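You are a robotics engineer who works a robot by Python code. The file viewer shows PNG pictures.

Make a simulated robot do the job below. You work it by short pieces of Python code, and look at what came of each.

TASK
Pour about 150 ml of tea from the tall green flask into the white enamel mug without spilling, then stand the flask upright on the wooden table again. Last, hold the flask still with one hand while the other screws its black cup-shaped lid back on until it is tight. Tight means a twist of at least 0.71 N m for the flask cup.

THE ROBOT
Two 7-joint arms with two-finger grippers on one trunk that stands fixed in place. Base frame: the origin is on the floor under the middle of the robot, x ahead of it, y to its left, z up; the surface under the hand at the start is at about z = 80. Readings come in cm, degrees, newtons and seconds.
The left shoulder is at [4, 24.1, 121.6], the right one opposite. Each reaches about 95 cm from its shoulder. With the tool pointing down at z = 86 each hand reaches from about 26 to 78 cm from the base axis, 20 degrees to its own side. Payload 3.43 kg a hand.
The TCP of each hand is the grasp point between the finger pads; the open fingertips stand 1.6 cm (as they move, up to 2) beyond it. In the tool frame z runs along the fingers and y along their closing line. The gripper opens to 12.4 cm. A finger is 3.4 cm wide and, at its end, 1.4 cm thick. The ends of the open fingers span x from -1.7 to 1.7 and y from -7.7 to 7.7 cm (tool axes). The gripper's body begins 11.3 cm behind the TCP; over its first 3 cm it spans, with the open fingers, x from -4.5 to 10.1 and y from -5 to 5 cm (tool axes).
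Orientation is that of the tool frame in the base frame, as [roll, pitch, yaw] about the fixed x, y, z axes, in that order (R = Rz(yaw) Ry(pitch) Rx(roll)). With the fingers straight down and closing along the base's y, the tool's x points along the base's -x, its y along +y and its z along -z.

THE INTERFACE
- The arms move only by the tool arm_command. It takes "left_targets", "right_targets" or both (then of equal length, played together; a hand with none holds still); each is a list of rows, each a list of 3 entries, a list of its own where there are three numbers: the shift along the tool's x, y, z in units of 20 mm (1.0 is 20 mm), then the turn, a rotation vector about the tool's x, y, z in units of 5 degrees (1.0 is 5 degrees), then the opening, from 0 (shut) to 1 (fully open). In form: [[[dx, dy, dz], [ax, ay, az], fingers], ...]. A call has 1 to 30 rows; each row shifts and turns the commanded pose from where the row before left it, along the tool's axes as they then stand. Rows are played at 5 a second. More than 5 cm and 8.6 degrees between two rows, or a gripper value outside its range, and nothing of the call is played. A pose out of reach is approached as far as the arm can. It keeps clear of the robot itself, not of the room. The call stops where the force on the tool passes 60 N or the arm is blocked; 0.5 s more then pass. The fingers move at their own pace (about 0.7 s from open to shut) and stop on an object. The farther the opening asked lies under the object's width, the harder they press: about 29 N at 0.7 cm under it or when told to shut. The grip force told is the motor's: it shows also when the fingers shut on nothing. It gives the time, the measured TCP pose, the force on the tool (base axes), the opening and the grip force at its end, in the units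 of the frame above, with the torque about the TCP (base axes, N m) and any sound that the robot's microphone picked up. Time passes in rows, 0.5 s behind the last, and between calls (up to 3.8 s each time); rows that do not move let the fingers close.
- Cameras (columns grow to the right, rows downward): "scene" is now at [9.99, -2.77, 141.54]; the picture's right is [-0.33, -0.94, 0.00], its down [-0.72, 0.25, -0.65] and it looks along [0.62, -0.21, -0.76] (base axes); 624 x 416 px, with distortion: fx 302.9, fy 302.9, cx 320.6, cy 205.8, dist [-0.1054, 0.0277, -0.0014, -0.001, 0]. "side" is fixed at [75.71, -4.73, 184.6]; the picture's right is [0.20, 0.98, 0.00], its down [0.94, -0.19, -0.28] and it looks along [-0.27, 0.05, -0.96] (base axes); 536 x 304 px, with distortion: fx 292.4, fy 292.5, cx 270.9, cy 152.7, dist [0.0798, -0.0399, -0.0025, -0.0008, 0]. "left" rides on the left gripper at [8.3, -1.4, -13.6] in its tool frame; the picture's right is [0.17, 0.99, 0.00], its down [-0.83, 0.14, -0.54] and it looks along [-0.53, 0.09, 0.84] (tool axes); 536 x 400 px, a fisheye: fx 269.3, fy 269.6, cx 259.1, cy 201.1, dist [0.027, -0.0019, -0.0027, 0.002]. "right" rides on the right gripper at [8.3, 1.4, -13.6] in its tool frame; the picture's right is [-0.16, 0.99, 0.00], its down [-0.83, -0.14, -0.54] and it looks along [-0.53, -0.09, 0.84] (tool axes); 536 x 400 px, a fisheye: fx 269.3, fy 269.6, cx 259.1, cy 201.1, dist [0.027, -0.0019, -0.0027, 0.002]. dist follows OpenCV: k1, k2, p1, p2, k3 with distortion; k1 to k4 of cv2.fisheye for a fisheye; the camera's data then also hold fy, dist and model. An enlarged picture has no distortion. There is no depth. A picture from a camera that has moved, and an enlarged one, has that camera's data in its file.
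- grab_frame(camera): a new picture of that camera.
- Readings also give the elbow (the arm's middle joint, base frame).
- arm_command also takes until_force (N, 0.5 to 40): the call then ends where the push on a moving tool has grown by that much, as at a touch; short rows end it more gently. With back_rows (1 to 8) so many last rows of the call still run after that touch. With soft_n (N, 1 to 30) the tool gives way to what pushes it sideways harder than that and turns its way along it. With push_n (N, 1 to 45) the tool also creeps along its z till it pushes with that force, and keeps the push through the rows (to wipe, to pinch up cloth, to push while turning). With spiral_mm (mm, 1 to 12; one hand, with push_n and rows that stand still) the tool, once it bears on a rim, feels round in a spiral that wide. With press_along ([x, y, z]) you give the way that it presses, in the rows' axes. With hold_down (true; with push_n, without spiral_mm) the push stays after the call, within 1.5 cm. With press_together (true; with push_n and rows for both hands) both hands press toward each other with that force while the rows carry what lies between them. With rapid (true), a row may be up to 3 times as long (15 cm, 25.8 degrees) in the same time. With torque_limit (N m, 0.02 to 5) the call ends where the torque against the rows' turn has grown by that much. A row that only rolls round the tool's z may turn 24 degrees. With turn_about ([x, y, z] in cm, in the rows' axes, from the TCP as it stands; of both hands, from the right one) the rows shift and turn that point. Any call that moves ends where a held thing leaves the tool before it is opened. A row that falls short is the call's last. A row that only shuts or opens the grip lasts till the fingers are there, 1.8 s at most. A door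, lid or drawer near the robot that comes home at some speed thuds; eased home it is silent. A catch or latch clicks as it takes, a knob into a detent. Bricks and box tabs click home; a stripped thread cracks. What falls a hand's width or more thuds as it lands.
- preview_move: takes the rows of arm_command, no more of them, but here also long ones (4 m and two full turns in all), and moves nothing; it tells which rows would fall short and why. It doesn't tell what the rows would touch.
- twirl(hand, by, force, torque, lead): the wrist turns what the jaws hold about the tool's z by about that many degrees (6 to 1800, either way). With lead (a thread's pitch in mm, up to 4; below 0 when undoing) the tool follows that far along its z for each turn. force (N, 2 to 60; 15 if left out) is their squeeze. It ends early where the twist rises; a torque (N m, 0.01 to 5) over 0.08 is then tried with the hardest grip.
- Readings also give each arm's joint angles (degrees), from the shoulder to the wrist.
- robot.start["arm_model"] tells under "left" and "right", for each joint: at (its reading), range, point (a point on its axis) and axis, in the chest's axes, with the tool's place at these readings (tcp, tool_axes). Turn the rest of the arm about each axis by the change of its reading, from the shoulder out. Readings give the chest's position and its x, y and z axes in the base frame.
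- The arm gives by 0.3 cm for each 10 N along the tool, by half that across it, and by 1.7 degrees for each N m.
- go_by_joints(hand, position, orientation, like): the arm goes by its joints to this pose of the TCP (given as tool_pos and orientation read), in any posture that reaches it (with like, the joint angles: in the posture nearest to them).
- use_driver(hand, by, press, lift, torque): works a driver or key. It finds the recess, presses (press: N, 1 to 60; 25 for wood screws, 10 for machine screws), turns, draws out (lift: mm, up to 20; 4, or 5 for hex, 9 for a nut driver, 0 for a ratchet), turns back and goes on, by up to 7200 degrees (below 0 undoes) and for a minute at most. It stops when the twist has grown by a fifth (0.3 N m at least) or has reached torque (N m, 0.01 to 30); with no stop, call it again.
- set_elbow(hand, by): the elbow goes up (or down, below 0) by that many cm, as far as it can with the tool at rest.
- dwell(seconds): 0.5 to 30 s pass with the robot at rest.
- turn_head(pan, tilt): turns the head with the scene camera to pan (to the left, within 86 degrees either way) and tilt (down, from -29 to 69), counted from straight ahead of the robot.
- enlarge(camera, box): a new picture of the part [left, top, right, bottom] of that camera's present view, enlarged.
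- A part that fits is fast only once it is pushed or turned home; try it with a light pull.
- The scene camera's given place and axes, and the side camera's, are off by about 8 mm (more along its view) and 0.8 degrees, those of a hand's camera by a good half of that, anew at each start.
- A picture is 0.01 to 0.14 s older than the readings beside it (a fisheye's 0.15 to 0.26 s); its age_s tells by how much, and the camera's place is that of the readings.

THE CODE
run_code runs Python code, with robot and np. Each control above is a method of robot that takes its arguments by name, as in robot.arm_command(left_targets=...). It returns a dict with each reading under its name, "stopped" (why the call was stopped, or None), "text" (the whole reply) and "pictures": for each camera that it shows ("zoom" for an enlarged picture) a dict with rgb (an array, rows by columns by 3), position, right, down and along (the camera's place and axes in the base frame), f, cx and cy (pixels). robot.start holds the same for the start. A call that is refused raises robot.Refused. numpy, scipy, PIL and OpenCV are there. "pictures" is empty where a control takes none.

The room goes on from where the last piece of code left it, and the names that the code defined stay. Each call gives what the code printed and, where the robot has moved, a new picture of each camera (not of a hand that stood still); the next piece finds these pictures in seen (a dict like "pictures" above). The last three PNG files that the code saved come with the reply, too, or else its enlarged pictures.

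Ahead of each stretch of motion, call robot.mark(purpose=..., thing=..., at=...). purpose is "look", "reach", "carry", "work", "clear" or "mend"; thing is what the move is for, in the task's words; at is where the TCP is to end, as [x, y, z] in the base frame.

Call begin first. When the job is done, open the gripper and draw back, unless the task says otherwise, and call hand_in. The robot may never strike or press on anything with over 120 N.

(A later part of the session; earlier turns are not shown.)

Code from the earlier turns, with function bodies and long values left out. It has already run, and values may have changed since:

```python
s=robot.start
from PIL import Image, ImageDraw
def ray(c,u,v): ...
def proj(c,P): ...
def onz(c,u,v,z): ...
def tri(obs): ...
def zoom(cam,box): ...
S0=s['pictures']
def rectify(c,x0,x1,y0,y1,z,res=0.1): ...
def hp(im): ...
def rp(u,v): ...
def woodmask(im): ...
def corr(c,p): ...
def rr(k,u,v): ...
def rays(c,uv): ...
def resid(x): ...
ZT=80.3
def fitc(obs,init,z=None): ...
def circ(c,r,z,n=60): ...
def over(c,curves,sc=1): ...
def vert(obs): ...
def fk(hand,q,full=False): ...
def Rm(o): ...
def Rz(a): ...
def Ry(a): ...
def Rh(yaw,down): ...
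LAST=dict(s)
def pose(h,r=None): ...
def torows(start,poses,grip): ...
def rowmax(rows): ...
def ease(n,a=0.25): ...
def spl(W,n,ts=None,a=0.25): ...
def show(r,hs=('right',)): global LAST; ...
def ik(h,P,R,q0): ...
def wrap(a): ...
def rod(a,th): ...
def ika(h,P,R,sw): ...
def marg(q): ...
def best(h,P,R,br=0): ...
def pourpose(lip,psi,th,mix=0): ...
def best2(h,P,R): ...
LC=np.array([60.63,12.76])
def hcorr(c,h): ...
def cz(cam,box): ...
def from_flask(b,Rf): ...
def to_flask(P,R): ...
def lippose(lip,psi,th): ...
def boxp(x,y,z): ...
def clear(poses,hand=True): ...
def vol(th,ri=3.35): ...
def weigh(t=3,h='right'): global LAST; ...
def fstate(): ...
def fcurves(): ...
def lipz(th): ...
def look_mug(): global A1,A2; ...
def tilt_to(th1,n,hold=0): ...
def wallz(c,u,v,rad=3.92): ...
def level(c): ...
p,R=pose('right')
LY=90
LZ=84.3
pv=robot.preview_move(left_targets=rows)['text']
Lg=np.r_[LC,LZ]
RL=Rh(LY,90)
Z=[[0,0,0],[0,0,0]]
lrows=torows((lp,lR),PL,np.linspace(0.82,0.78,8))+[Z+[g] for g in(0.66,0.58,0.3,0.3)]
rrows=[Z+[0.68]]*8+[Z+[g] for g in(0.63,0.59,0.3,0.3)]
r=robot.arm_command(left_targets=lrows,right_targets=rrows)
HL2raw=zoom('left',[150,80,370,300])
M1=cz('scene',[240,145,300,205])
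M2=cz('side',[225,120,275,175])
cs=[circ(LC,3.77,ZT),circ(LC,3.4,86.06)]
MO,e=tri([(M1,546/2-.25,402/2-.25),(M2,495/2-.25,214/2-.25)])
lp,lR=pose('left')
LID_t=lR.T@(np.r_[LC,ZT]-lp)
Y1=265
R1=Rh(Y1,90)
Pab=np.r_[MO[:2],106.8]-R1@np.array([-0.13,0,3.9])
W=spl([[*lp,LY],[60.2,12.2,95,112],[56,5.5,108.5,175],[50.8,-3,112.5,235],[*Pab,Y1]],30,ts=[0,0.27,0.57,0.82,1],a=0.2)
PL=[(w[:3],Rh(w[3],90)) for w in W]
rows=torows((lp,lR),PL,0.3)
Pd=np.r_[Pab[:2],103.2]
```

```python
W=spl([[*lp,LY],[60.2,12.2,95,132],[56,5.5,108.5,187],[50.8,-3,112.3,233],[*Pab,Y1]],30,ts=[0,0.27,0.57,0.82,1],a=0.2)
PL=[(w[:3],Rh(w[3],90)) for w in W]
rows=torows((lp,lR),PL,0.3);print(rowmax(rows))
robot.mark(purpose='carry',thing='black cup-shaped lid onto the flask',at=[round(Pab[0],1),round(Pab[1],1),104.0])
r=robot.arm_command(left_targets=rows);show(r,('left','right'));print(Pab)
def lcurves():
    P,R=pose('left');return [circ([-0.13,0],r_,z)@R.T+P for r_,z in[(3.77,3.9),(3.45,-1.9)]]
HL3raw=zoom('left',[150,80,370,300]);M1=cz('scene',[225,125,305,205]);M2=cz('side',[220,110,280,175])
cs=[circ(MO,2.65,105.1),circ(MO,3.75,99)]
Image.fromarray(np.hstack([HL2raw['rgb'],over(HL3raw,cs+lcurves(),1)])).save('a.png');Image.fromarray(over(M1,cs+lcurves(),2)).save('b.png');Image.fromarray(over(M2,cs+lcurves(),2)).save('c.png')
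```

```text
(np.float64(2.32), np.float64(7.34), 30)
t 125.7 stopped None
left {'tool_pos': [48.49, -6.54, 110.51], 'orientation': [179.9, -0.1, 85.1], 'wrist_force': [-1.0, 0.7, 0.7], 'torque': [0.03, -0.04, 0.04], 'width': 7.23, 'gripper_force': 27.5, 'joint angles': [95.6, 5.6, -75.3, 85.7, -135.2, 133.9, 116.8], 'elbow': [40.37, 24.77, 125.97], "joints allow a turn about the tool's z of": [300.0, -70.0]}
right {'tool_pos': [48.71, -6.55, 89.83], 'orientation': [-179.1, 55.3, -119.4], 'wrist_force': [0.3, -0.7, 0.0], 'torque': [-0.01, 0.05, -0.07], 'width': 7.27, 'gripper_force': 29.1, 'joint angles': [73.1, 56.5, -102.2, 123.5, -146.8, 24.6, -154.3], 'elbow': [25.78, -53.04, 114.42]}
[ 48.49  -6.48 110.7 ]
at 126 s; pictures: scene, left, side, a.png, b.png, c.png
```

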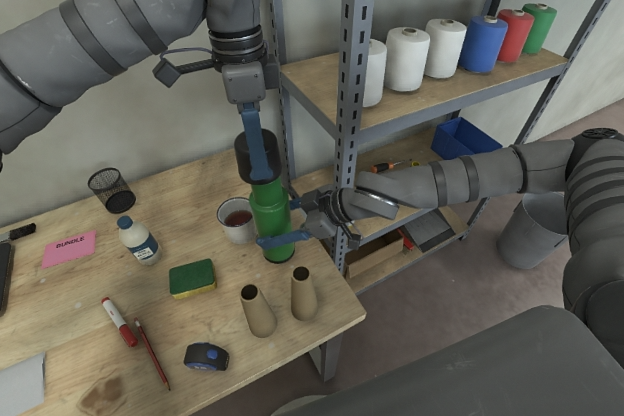

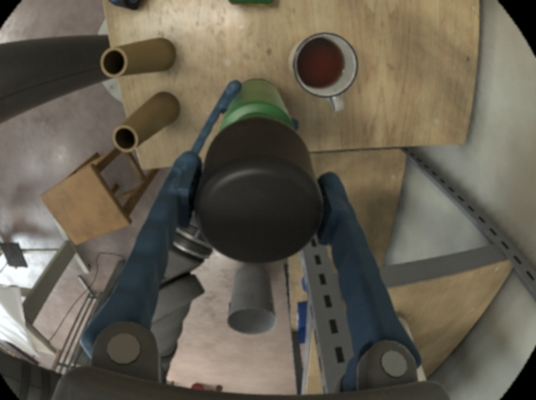

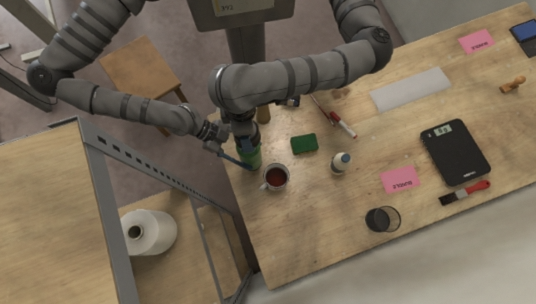

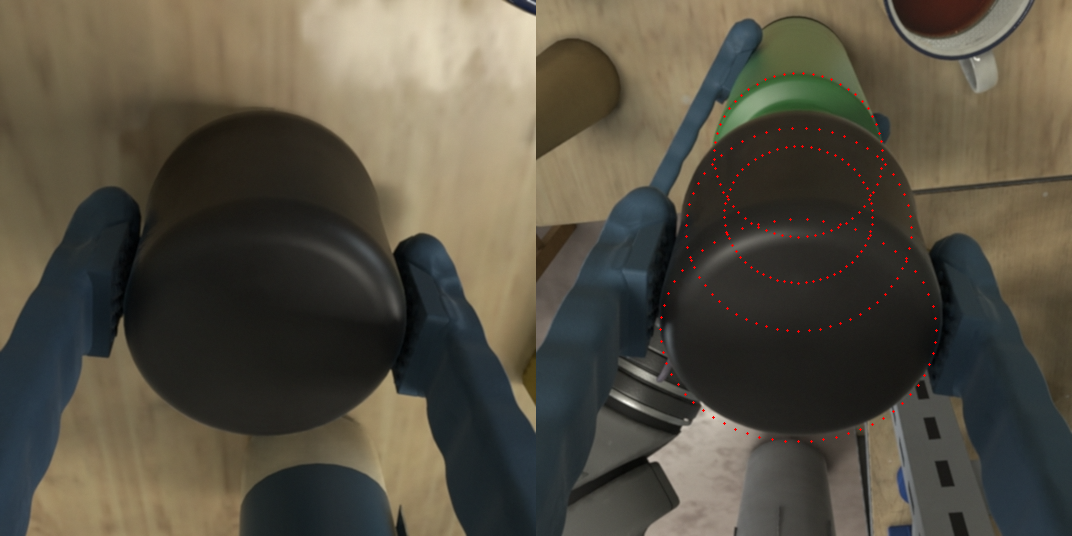

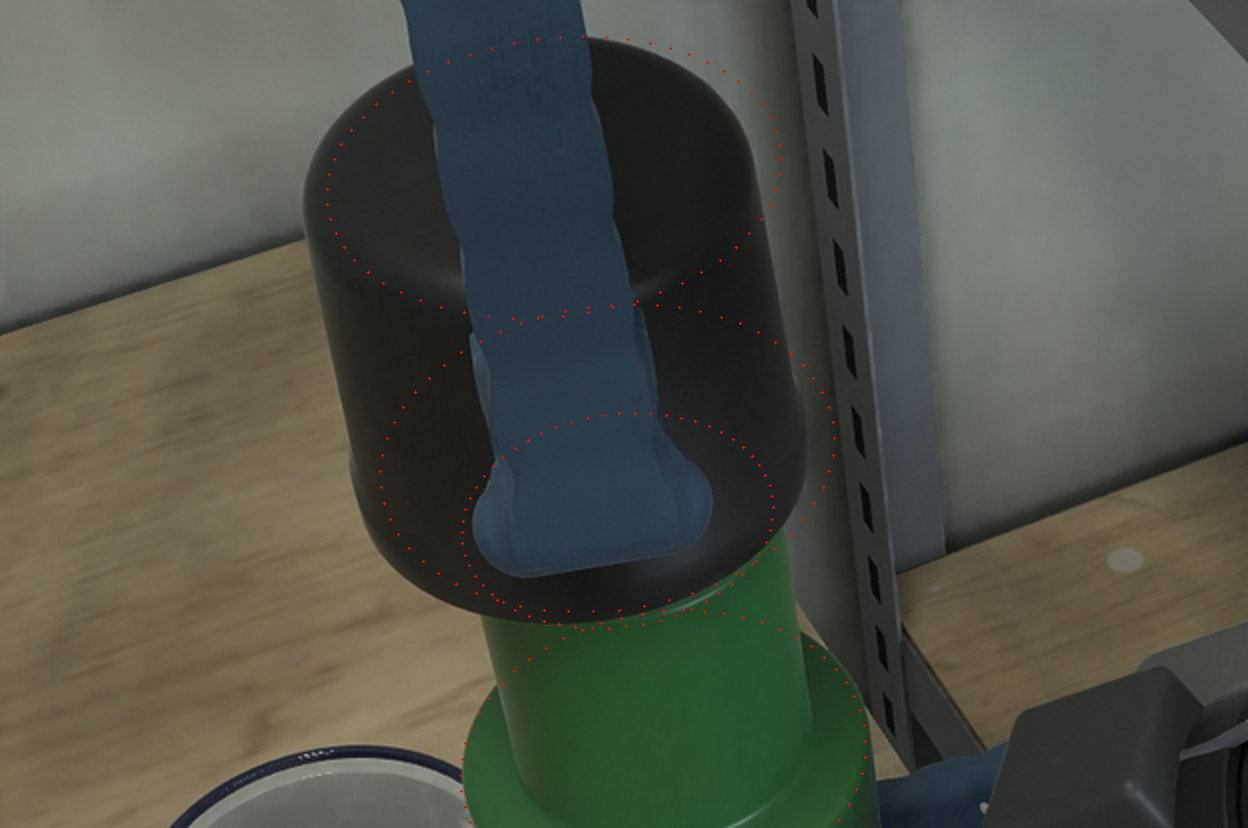

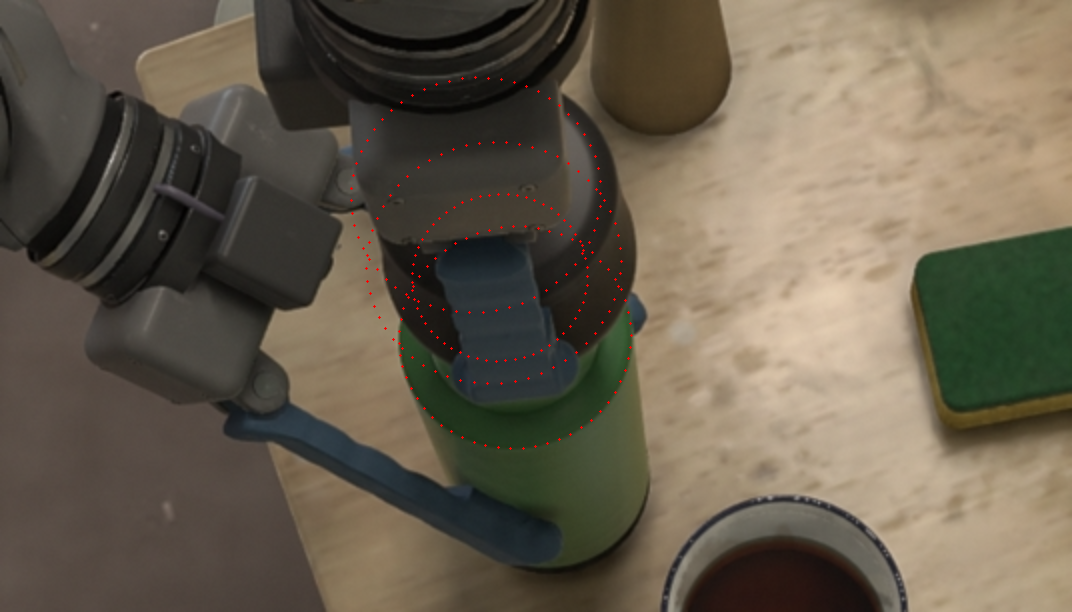

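```python
P,R=pose('left')
for c,(p_,R_) in((HL2raw,(lp,lR)),(HL3raw,(P,R)),(S0['left'],pose('left',s))):
    print(R_.T@(c['position']-p_),(R_.T@c['along']).round(4).tolist(),(R_.T@c['right']).round(4).tolist(),c['f'],c['cx'],c['cy'])
print(fitc([(M1,np.array([(360,510),(400,570),(480,613),(565,624),(680,604),(770,543),(803,480)])/2),(M2,np.array([(384,270),(400,315),(440,355),(600,337),(630,293),(636,255)])/2)],[48,-7,3.7,106]))
def lc2(dx,dy,dz=0):
    return [circ([MO[0]+dx,MO[1]+dy],r_,z+dz) for r_,z in[(3.75,106.6),(3.75,107.3),(3.47,112.2)]]
Image.fromarray(over(HL3raw,cs+lc2(0.0,0.4)+[circ(MO,3.75,ZT)],2)).save('a.png');Image.fromarray(over(M1,lc2(0.0,0.4),2)).save('b.png');Image.fromarray(over(M2,lc2(0.0,0.4),2)).save('c.png')
```

```text
[  8.18  -1.4  -13.58] [-0.532, 0.0899, 0.842] [0.1682, 0.9858, 0.0011] 580.3 265.3 297.7
[  8.63  -1.42 -13.6 ] [-0.5313, 0.0912, 0.8422] [0.1655, 0.9863, -0.0025] 580.3 265.3 297.7
[  8.18  -1.15 -13.52] [-0.5312, 0.0894, 0.8425] [0.1647, 0.9863, -0.0008] 269.3 259.1 201.1
(array([ 48.37,  -6.19,   3.72, 106.51]), np.float64(0.09))
at 126 s; pictures: a.png, b.png, c.png
```

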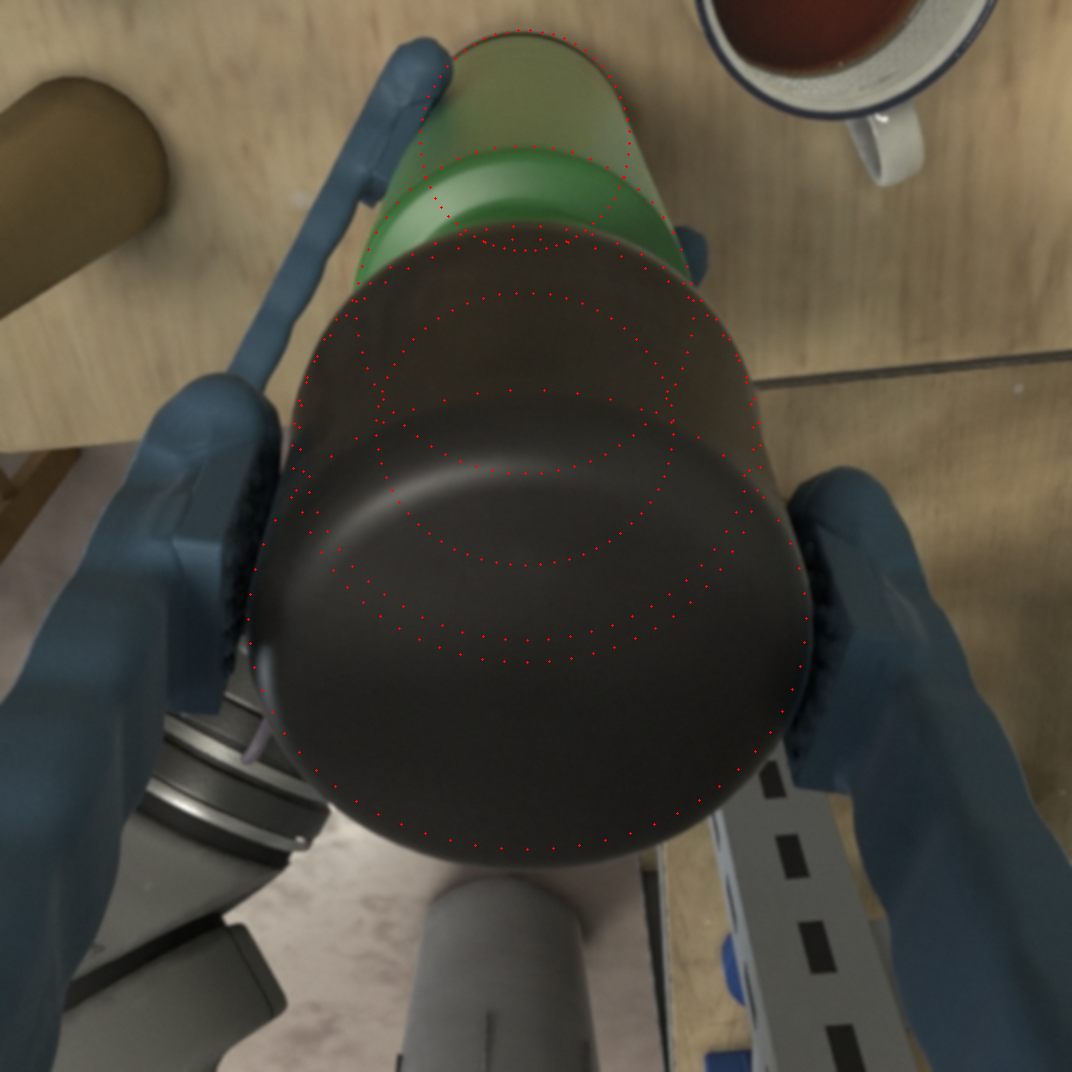

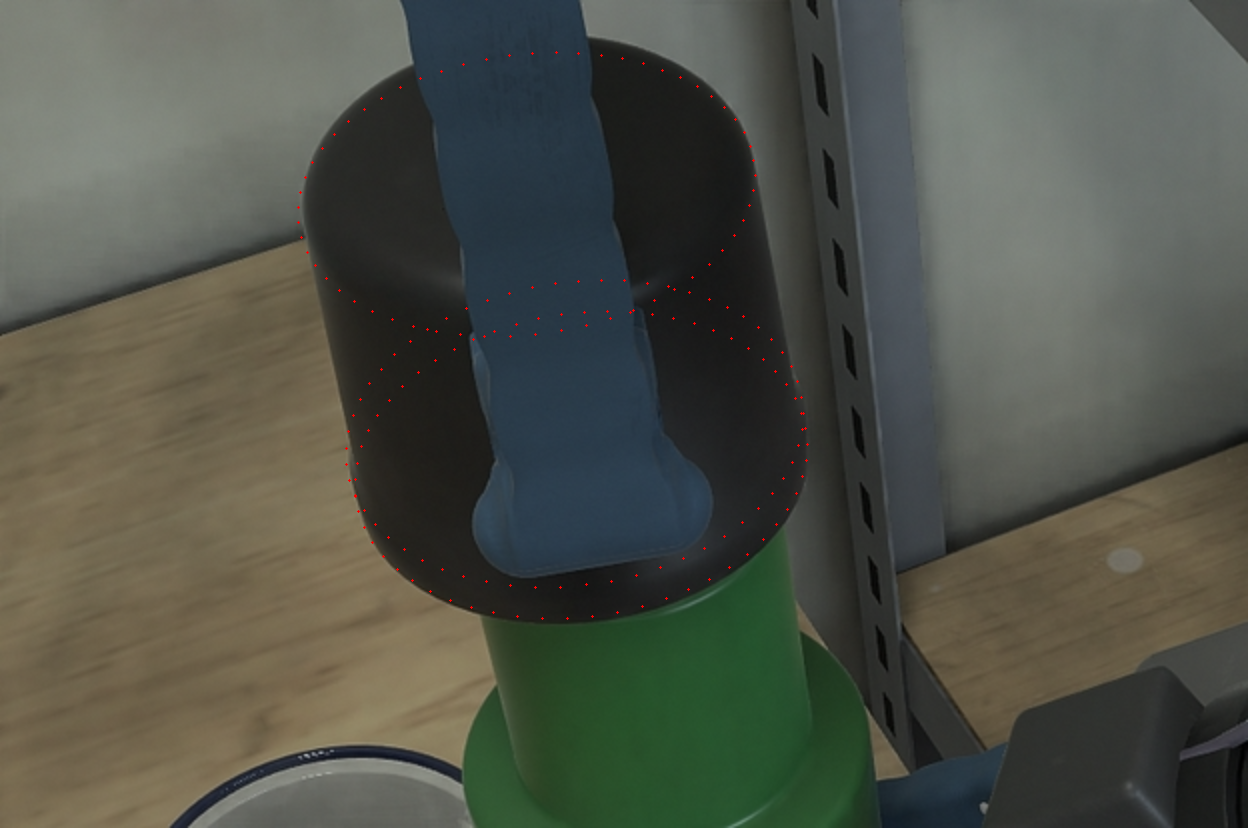

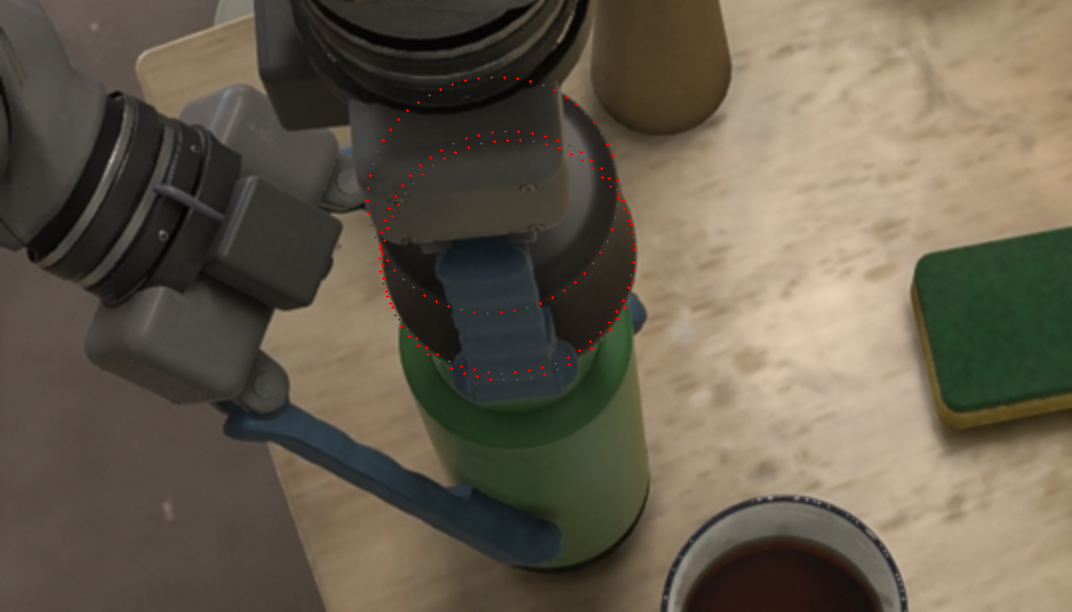

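```python
P,R=pose('left');sh=np.array([0.03,-0.42,0])
dz=np.cumsum([0.1,0.2,0.3,0.3,0.3,0.3]+[0.45]*8+[0.25]*3+[0.15]*11);print(dz[-1],len(dz))
PL=[(P+sh*min(1,(i+1)/2)-[0,0,d],R1) for i,d in enumerate(dz)]
r=robot.arm_command(left_targets=torows((P,R),PL,0.3),until_force=4);show(r,('left','right'))
print(weigh(1.5,'left'),LAST['right_mean force'])
def look_lid():
    global HL4raw,M1,M2,RH
    HL4raw=zoom('left',[150,80,370,300]);M1=cz('scene',[230,150,310,230]);M2=cz('side',[220,110,280,175]);RH=zoom('right',[200,300,360,400])
    Image.fromarray(np.hstack([HL2raw['rgb'],HL4raw['rgb']])).save('a.png');Image.fromarray(over(M1,[],2)).save('b.png');Image.fromarray(over(M2,[],2)).save('c.png')
look_lid()
```

```text
7.500000000000005 28
t 130.6 stopped stopped in row 22 (left hand): the force on the tool changed by as much as was asked; the commanded pose now lies on the row's line, as far along as the tool got
left {'tool_pos': [48.37, -6.81, 104.52], 'orientation': [179.9, -0.1, 85.0], 'wrist_force': [-0.9, -0.9, 0.1], 'torque': [-0.01, -0.03, 0.01], 'width': 7.23, 'gripper_force': 27.6, 'joint angles': [89.1, 5.9, -77.1, 88.1, -138.0, 129.0, 120.6], 'elbow': [41.04, 24.75, 121.44], "joints allow a turn about the tool's z of": [300.0, -60.0]}
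right {'tool_pos': [48.68, -6.54, 89.84], 'orientation': [-179.1, 55.4, -119.4], 'wrist_force': [-0.4, 0.2, 0.2], 'torque': [0.05, 0.01, 0.04], 'width': 7.27, 'gripper_force': 28.8, 'joint angles': [73.1, 56.5, -102.2, 123.5, -146.7, 24.6, -154.3], 'elbow': [25.78, -53.04, 114.42]}
{'stopped in row 22 (left hand)': "the force on the tool changed by as much as was asked; the commanded pose now lies on the row's line, as far along as the tool got"}
[-1.58 -0.91  0.22] [0.5, 0.94, 0.36]
at 132 s; pictures: scene, left, side, a.png, b.png, c.png
```

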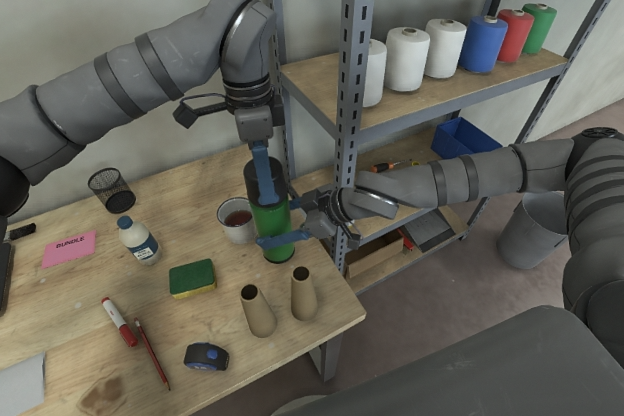

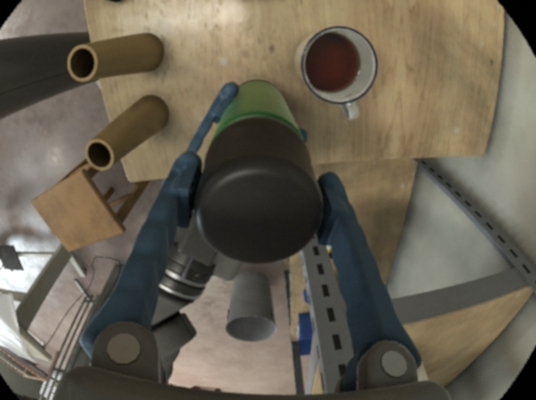

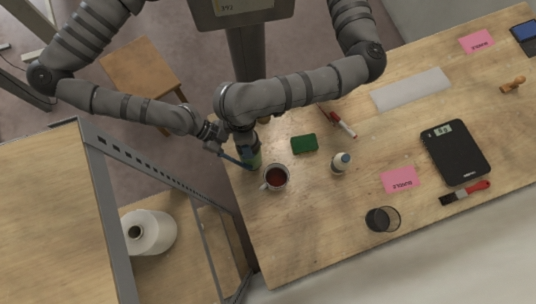

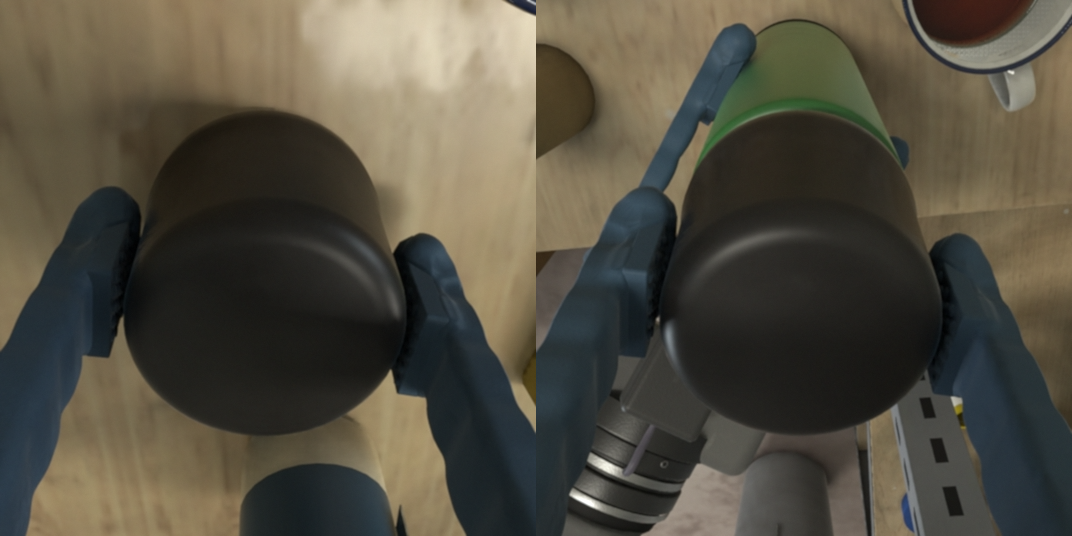

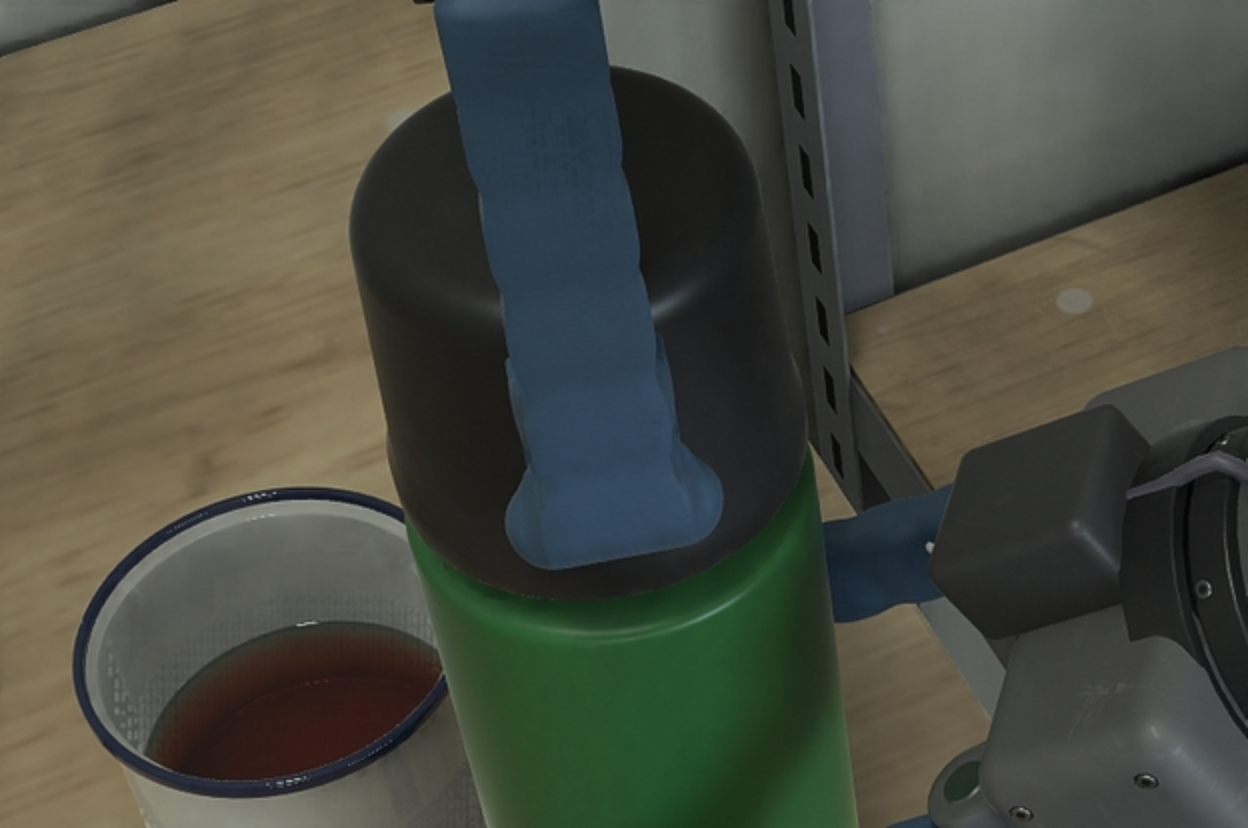

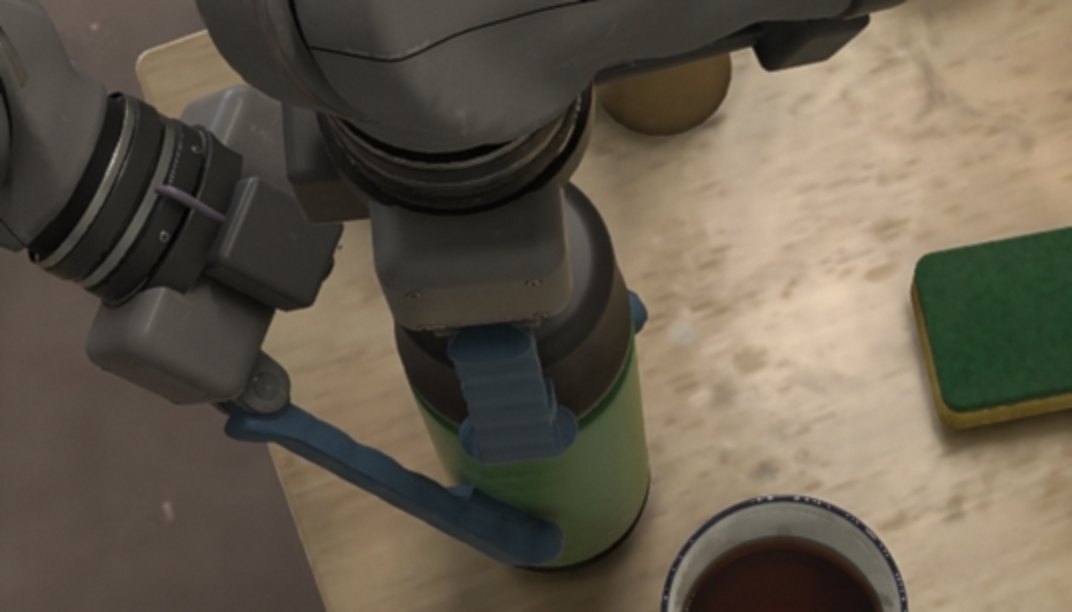

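```python
robot.mark(purpose='work',thing='screw the black cup-shaped lid onto the flask',at=[48.4,-6.8,104.0])
st=[4,7]+[10]*26+[7,4]
rows=[[[0,0,0],[0,0,a/5],0.3] for a in st]
r=robot.arm_command(left_targets=rows,push_n=5,torque_limit=0.3);show(r,('left','right'))
look_lid()
```

```text
t 138.6 stopped None
left {'tool_pos': [48.6, -6.79, 104.11], 'orientation': [179.8, -0.2, 163.4], 'wrist_force': [-1.4, -0.8, 4.0], 'torque': [0.05, 0.01, 0.04], 'width': 7.23, 'gripper_force': 27.1, 'joint angles': [109.2, 5.8, -102.7, 87.7, -99.7, 97.0, -148.0], 'elbow': [39.08, 24.96, 133.08], "joints allow a turn about the tool's z of": [20.0, -350.0]}
right {'tool_pos': [48.7, -6.54, 89.84], 'orientation': [-179.1, 55.3, -119.6], 'wrist_force': [1.6, -1.2, -0.2], 'torque': [-0.02, 0.09, -0.09], 'width': 7.27, 'gripper_force': 28.4, 'joint angles': [73.0, 56.4, -102.2, 123.5, -146.8, 24.8, -154.2], 'elbow': [25.71, -53.29, 114.22]}
at 139 s; pictures: scene, left, side, a.png, b.png, c.png
```

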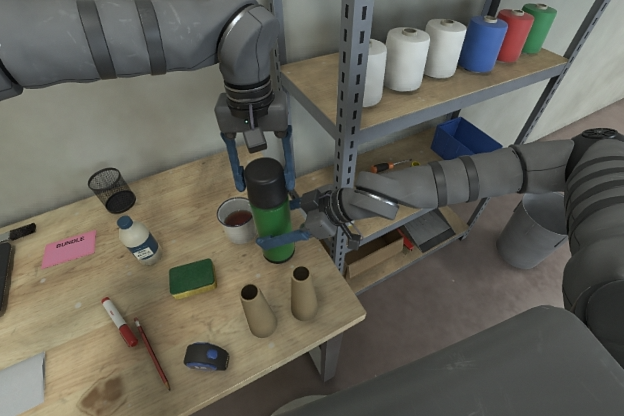

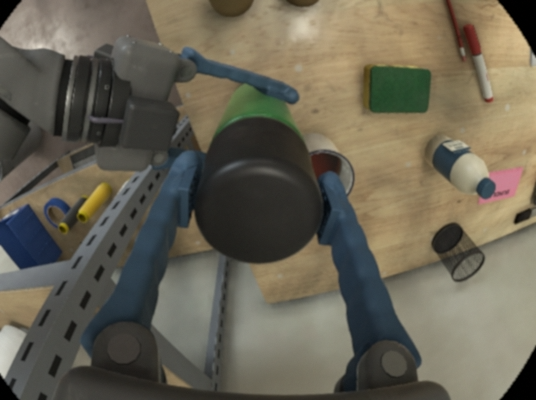

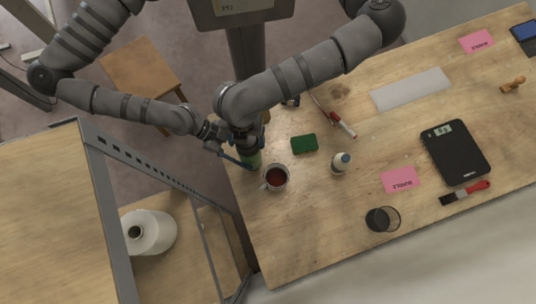

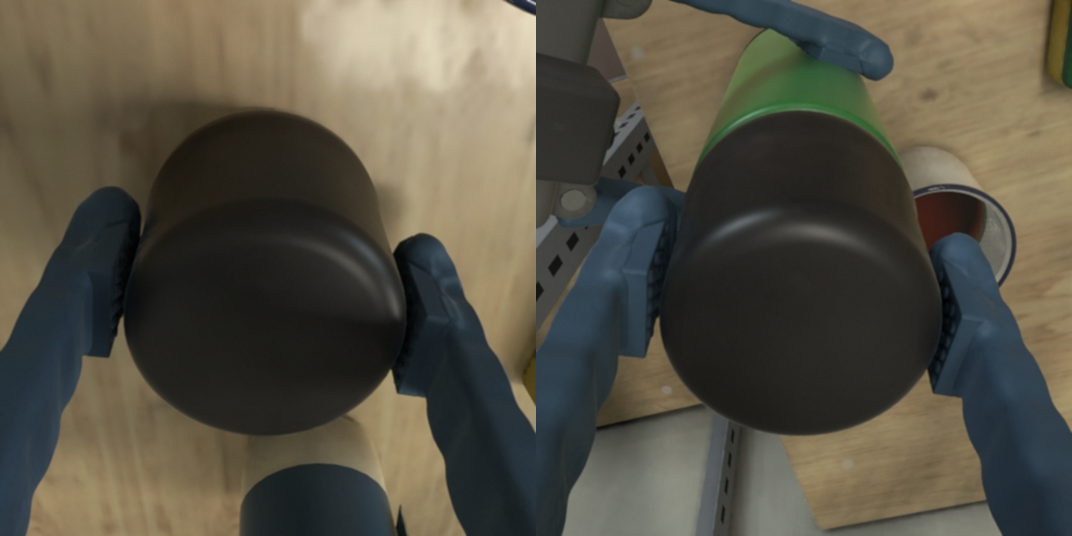

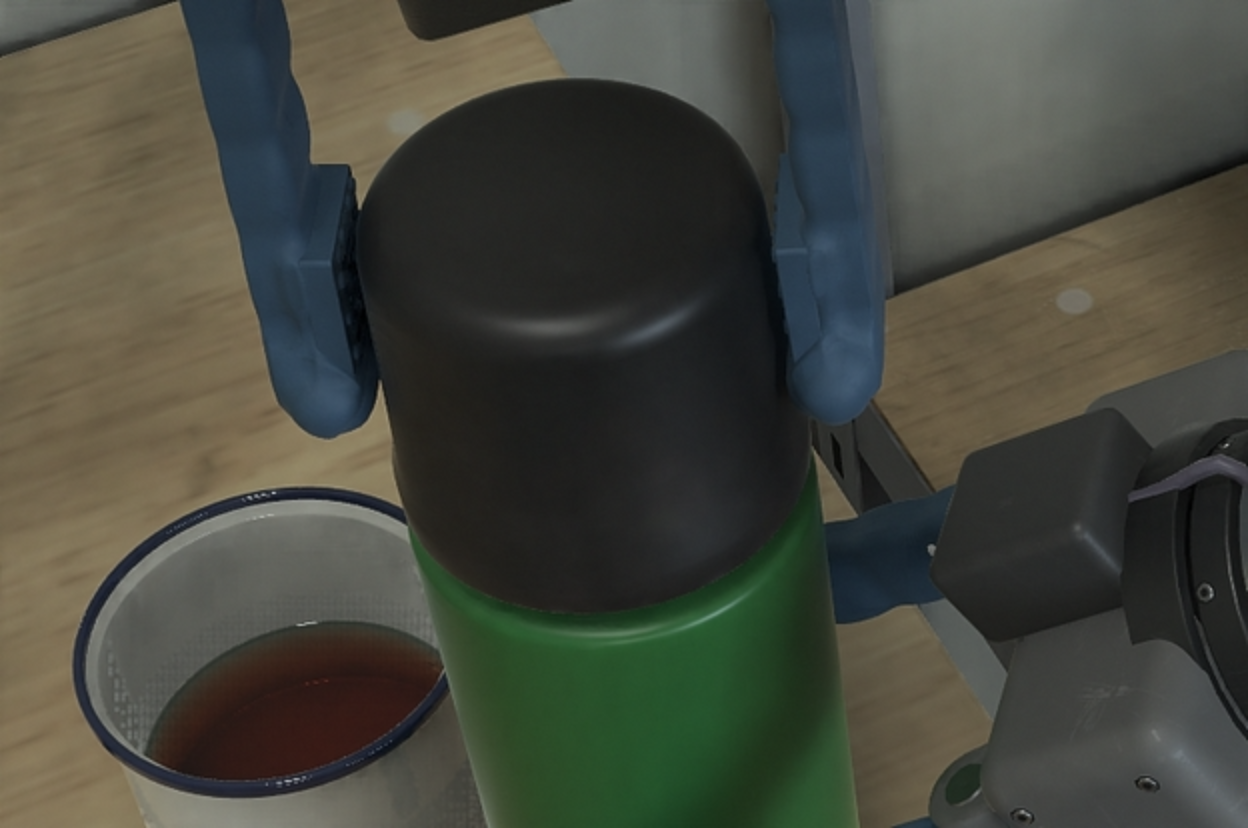

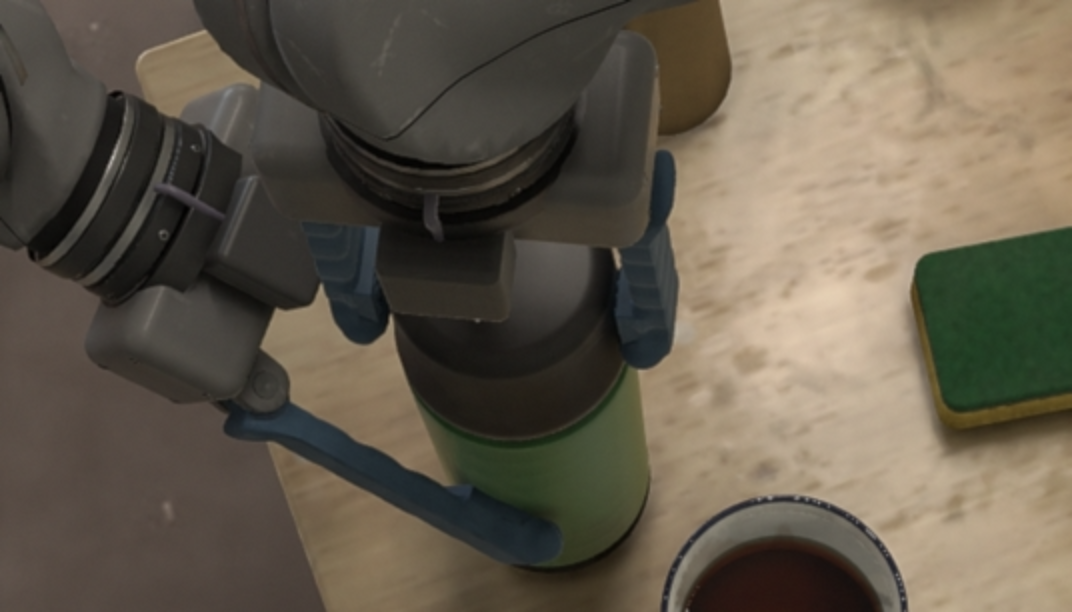

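```python
back=[8,16]+[21]*9+[16,8]
rows=[Z+[0.68]]*2+[[[0,0,0],[0,0,-a/5],0.68] for a in back]+[Z+[0.6],Z+[0.3],Z+[0.3]]
r=robot.arm_command(left_targets=rows);show(r,('left','right'))
if r['stopped'] is None:
    st=[4,6]+[8]*26+[6,4]
    r=robot.arm_command(left_targets=[[[0,0,0],[0,0,a/5],0.3] for a in st],push_n=5,torque_limit=0.3);show(r,('left','right'))
look_lid()
```

```text
t 144.0 stopped None
left {'tool_pos': [48.5, -6.77, 103.79], 'orientation': [179.8, 0.1, 40.1], 'wrist_force': [-0.9, -0.5, 0.1], 'mean force': [-0.46, 0.46, 0.14], 'torque': [-0.02, 0.0, 0.04], 'width': 7.31, 'gripper_force': 28.8, 'joint angles': [96.9, 7.2, -87.7, 88.1, -120.9, 114.2, 83.8], 'elbow': [40.47, 25.46, 126.08], "joints allow a turn about the tool's z of": [260.0, -110.0]}
right {'tool_pos': [48.69, -6.55, 89.84], 'orientation': [-179.1, 55.4, -119.3], 'wrist_force': [-0.4, -0.3, -0.5], 'mean force': [-0.31, -0.19, 0.19], 'torque': [0.04, 0.02, 0.01], 'width': 7.27, 'gripper_force': 29.0, 'joint angles': [73.1, 56.5, -102.2, 123.5, -146.7, 24.6, -154.3], 'elbow': [25.71, -53.29, 114.22]}
t 146.5 stopped stopped in row 10 (left hand): the torque grew by the amount asked; the commanded pose is now the measured one
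left {'tool_pos': [48.68, -6.71, 103.82], 'orientation': [179.9, 0.2, -18.4], 'wrist_force': [-0.1, 1.6, 0.1], 'torque': [0.03, 0.07, -0.6], 'width': 7.31, 'gripper_force': 29.3, 'joint angles': [101.6, 7.0, -93.7, 87.9, -112.2, 107.0, 27.9], 'elbow': [40.11, 25.74, 128.93], "joints allow a turn about the tool's z of": [200.0, -170.0]}
right {'tool_pos': [48.64, -6.5, 89.84], 'orientation': [-179.3, 55.4, -118.8], 'wrist_force': [-1.1, -0.7, -0.6], 'torque': [0.09, 0.08, 0.59], 'width': 7.27, 'gripper_force': 28.6, 'joint angles': [73.9, 56.4, -103.2, 123.2, -145.2, 23.6, -155.2], 'elbow': [25.82, -53.13, 114.7]}
{'stopped in row 10 (left hand)': 'the torque grew by the amount asked; the commanded pose is now the measured one'}
at 146 s; pictures: scene, left, side, a.png, b.png, c.png
```

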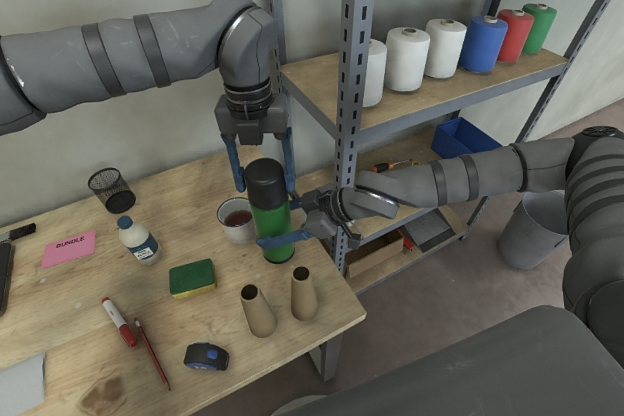

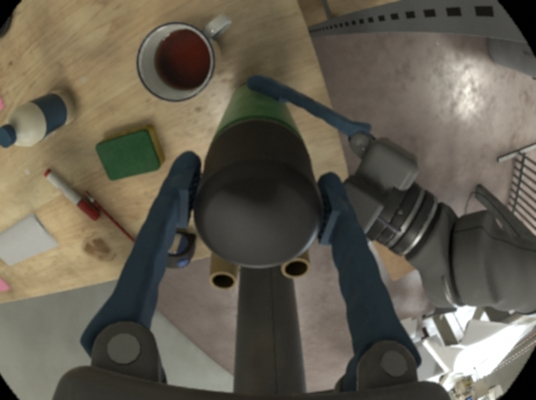

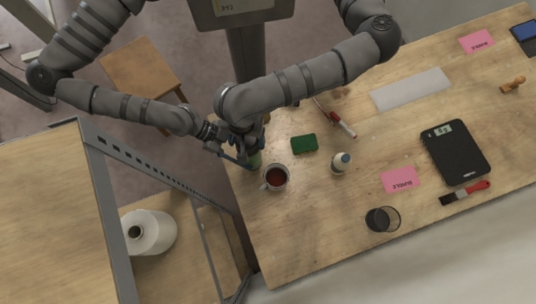

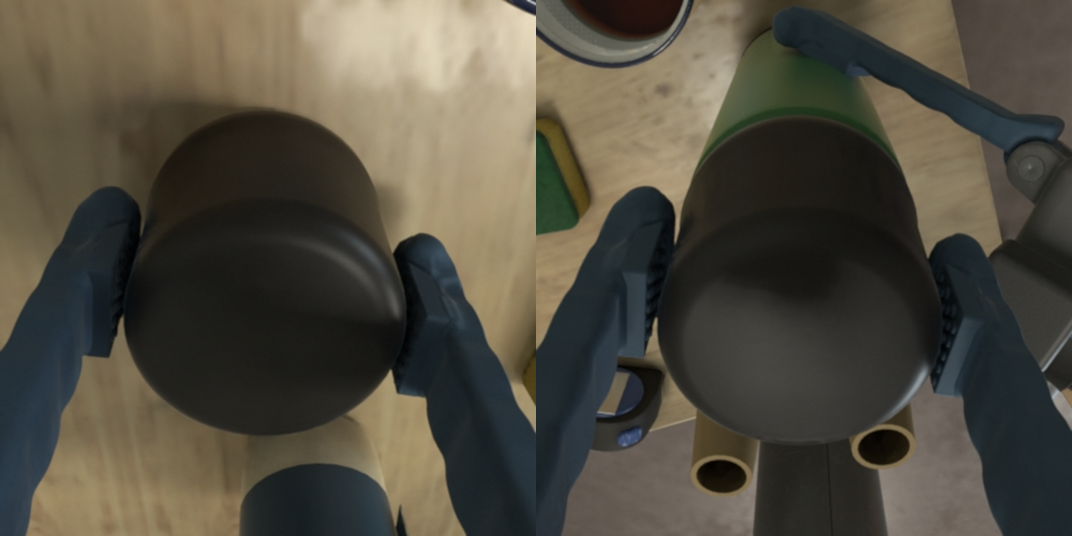

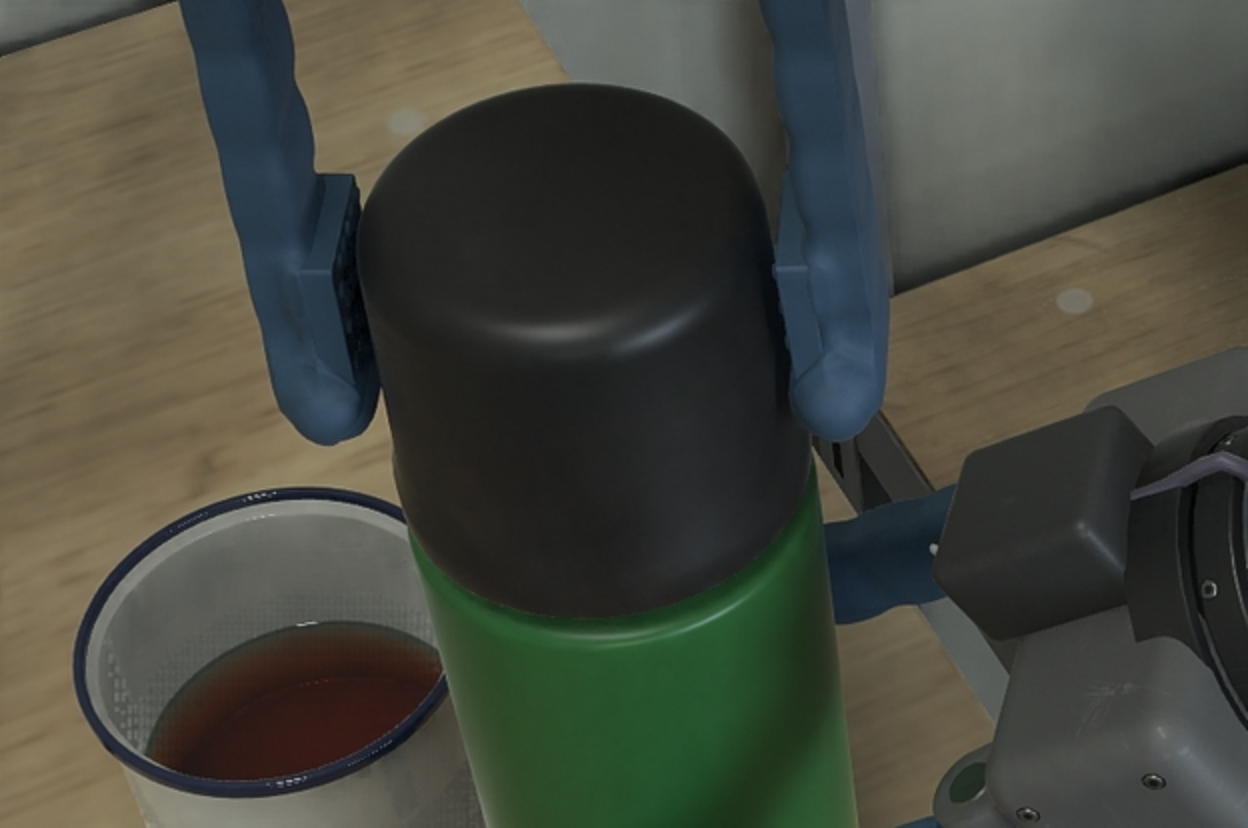

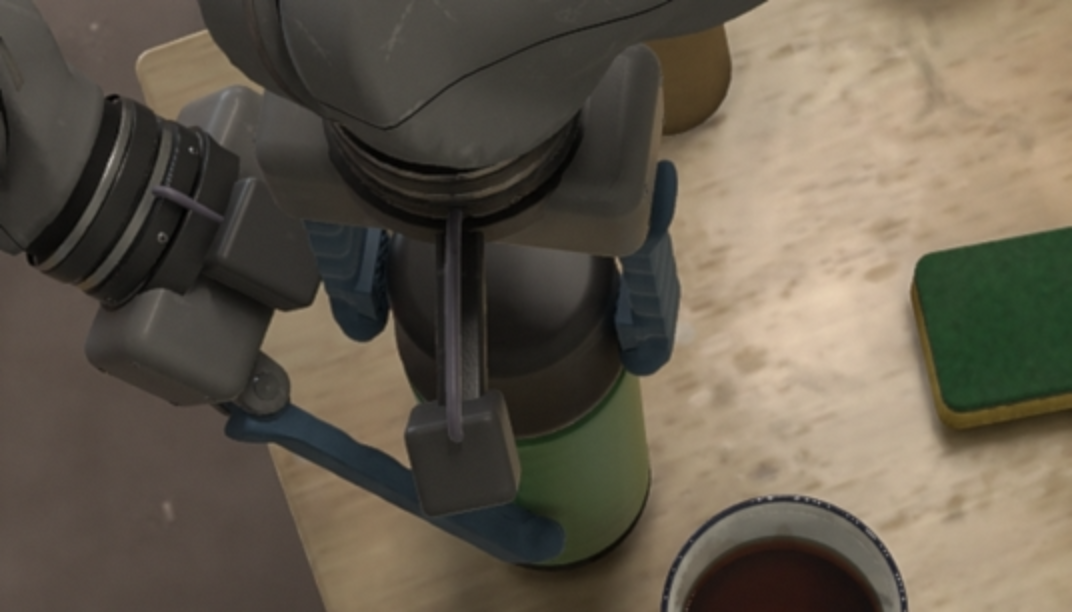

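```python
def snug(deg,n):
    r=robot.arm_command(left_targets=[[[0,0,0],[0,0,deg/n/5],0.3]]*n,torque_limit=1.7);show(r,('left','right'));return r
r=snug(5,5)
print(r['text'][:300])
```

```text
t 148.0 stopped None
left {'tool_pos': [48.65, -6.89, 103.87], 'orientation': [180.0, 0.1, -20.9], 'wrist_force': [0.4, -0.2, -0.7], 'torque': [-0.01, -0.05, 0.62], 'width': 7.31, 'gripper_force': 28.6, 'joint angles': [101.8, 6.8, -94.0, 87.5, -111.9, 106.8, 25.2], 'elbow': [40.01, 25.44, 128.71], "joints allow a turn about the tool's z of": [200.0, -170.0]}
right {'tool_pos': [48.68, -6.55, 89.99], 'orientation': [-179.4, 55.4, -120.9], 'wrist_force': [-1.3, 1.9, -0.4], 'torque': [0.08, 0.04, -0.59], 'width': 7.27, 'gripper_force': 28.7, 'joint angles': [70.9, 56.6, -100.0, 124.1, -150.1, 26.8, -152.1], 'elbow': [25.08, -52.91, 113.56]}
time_s: 148.0
left_tool_pos: [48.65, -6.89, 103.87]
left_orientation: [180.0, 0.1, -20.9]
left_wrist_force: [0.4, -0.2, -0.7]
left_torque: [-0.01, -0.05, 0.62]
left_width: 7.31
left_gripper_force: 28.6
left_joint angles: [101.8, 6.8, -94.0, 87.5, -111.9, 106.8, 25.2]
left_elbow: [40.01, 25.44, 128.7
at 148 s; pictures: scene, side
```

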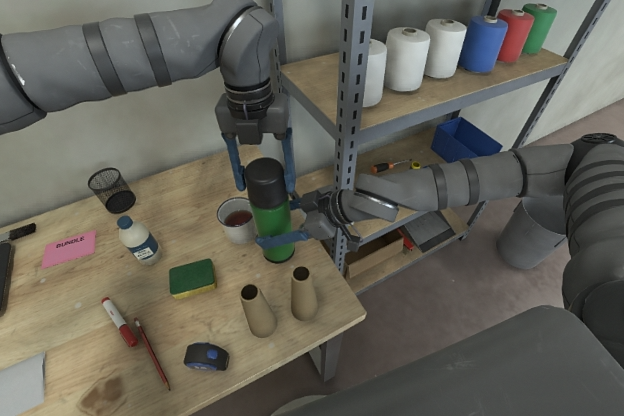

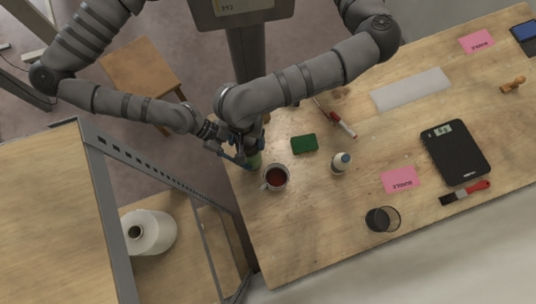

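```python
for i in range(6):
    r=snug(3,3);tq=(r['left_torque'][2]-r['right_torque'][2])/2;print('TQ',tq)
    if tq>0.87 or r['stopped']:break
weigh(1,'left');print(LAST['left_torque'],LAST['right_torque'],LAST['left_orientation'],LAST['right_orientation'])
look_lid()
```

```text
t 149.0 stopped None
left {'tool_pos': [48.67, -6.92, 103.87], 'orientation': [179.9, 0.2, -23.5], 'wrist_force': [-0.1, -0.1, 0.0], 'torque': [0.05, -0.05, 0.71], 'width': 7.31, 'gripper_force': 29.1, 'joint angles': [102.0, 6.8, -94.2, 87.4, -111.6, 106.5, 22.7], 'elbow': [40.3, 25.15, 129.21], "joints allow a turn about the tool's z of": [190.0, -170.0]}
right {'tool_pos': [48.71, -6.58, 89.99], 'orientation': [-179.3, 55.4, -121.2], 'wrist_force': [-0.8, 1.1, 0.2], 'torque': [0.05, 0.01, -0.72], 'width': 7.27, 'gripper_force': 28.4, 'joint angles': [70.7, 56.6, -99.8, 124.2, -150.4, 27.0, -151.9], 'elbow': [25.08, -52.91, 113.56]}
TQ 0.715
t 150.0 stopped None
left {'tool_pos': [48.62, -6.89, 103.86], 'orientation': [179.9, 0.0, -26.3], 'wrist_force': [2.1, -1.6, 0.4], 'torque': [-0.02, -0.01, 0.92], 'width': 7.31, 'gripper_force': 28.5, 'joint angles': [102.1, 6.9, -94.4, 87.8, -111.3, 106.0, 20.3], 'elbow': [39.93, 25.54, 129.28], "joints allow a turn about the tool's z of": [190.0, -180.0]}
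right {'tool_pos': [48.7, -6.58, 89.99], 'orientation': [-178.9, 55.5, -121.3], 'wrist_force': [-2.6, 2.5, -0.4], 'torque': [-0.04, -0.09, -0.87], 'width': 7.27, 'gripper_force': 29.4, 'joint angles': [70.3, 56.6, -99.4, 124.4, -151.3, 27.6, -151.6], 'elbow': [25.2, -53.27, 113.48]}
TQ 0.895
[-0.04, -0.03, 0.89] [-0.05, -0.06, -0.88] [179.9, 0.0, -26.4] [-178.9, 55.5, -121.3]
at 151 s; pictures: scene, left, side, a.png, b.png, c.png
```

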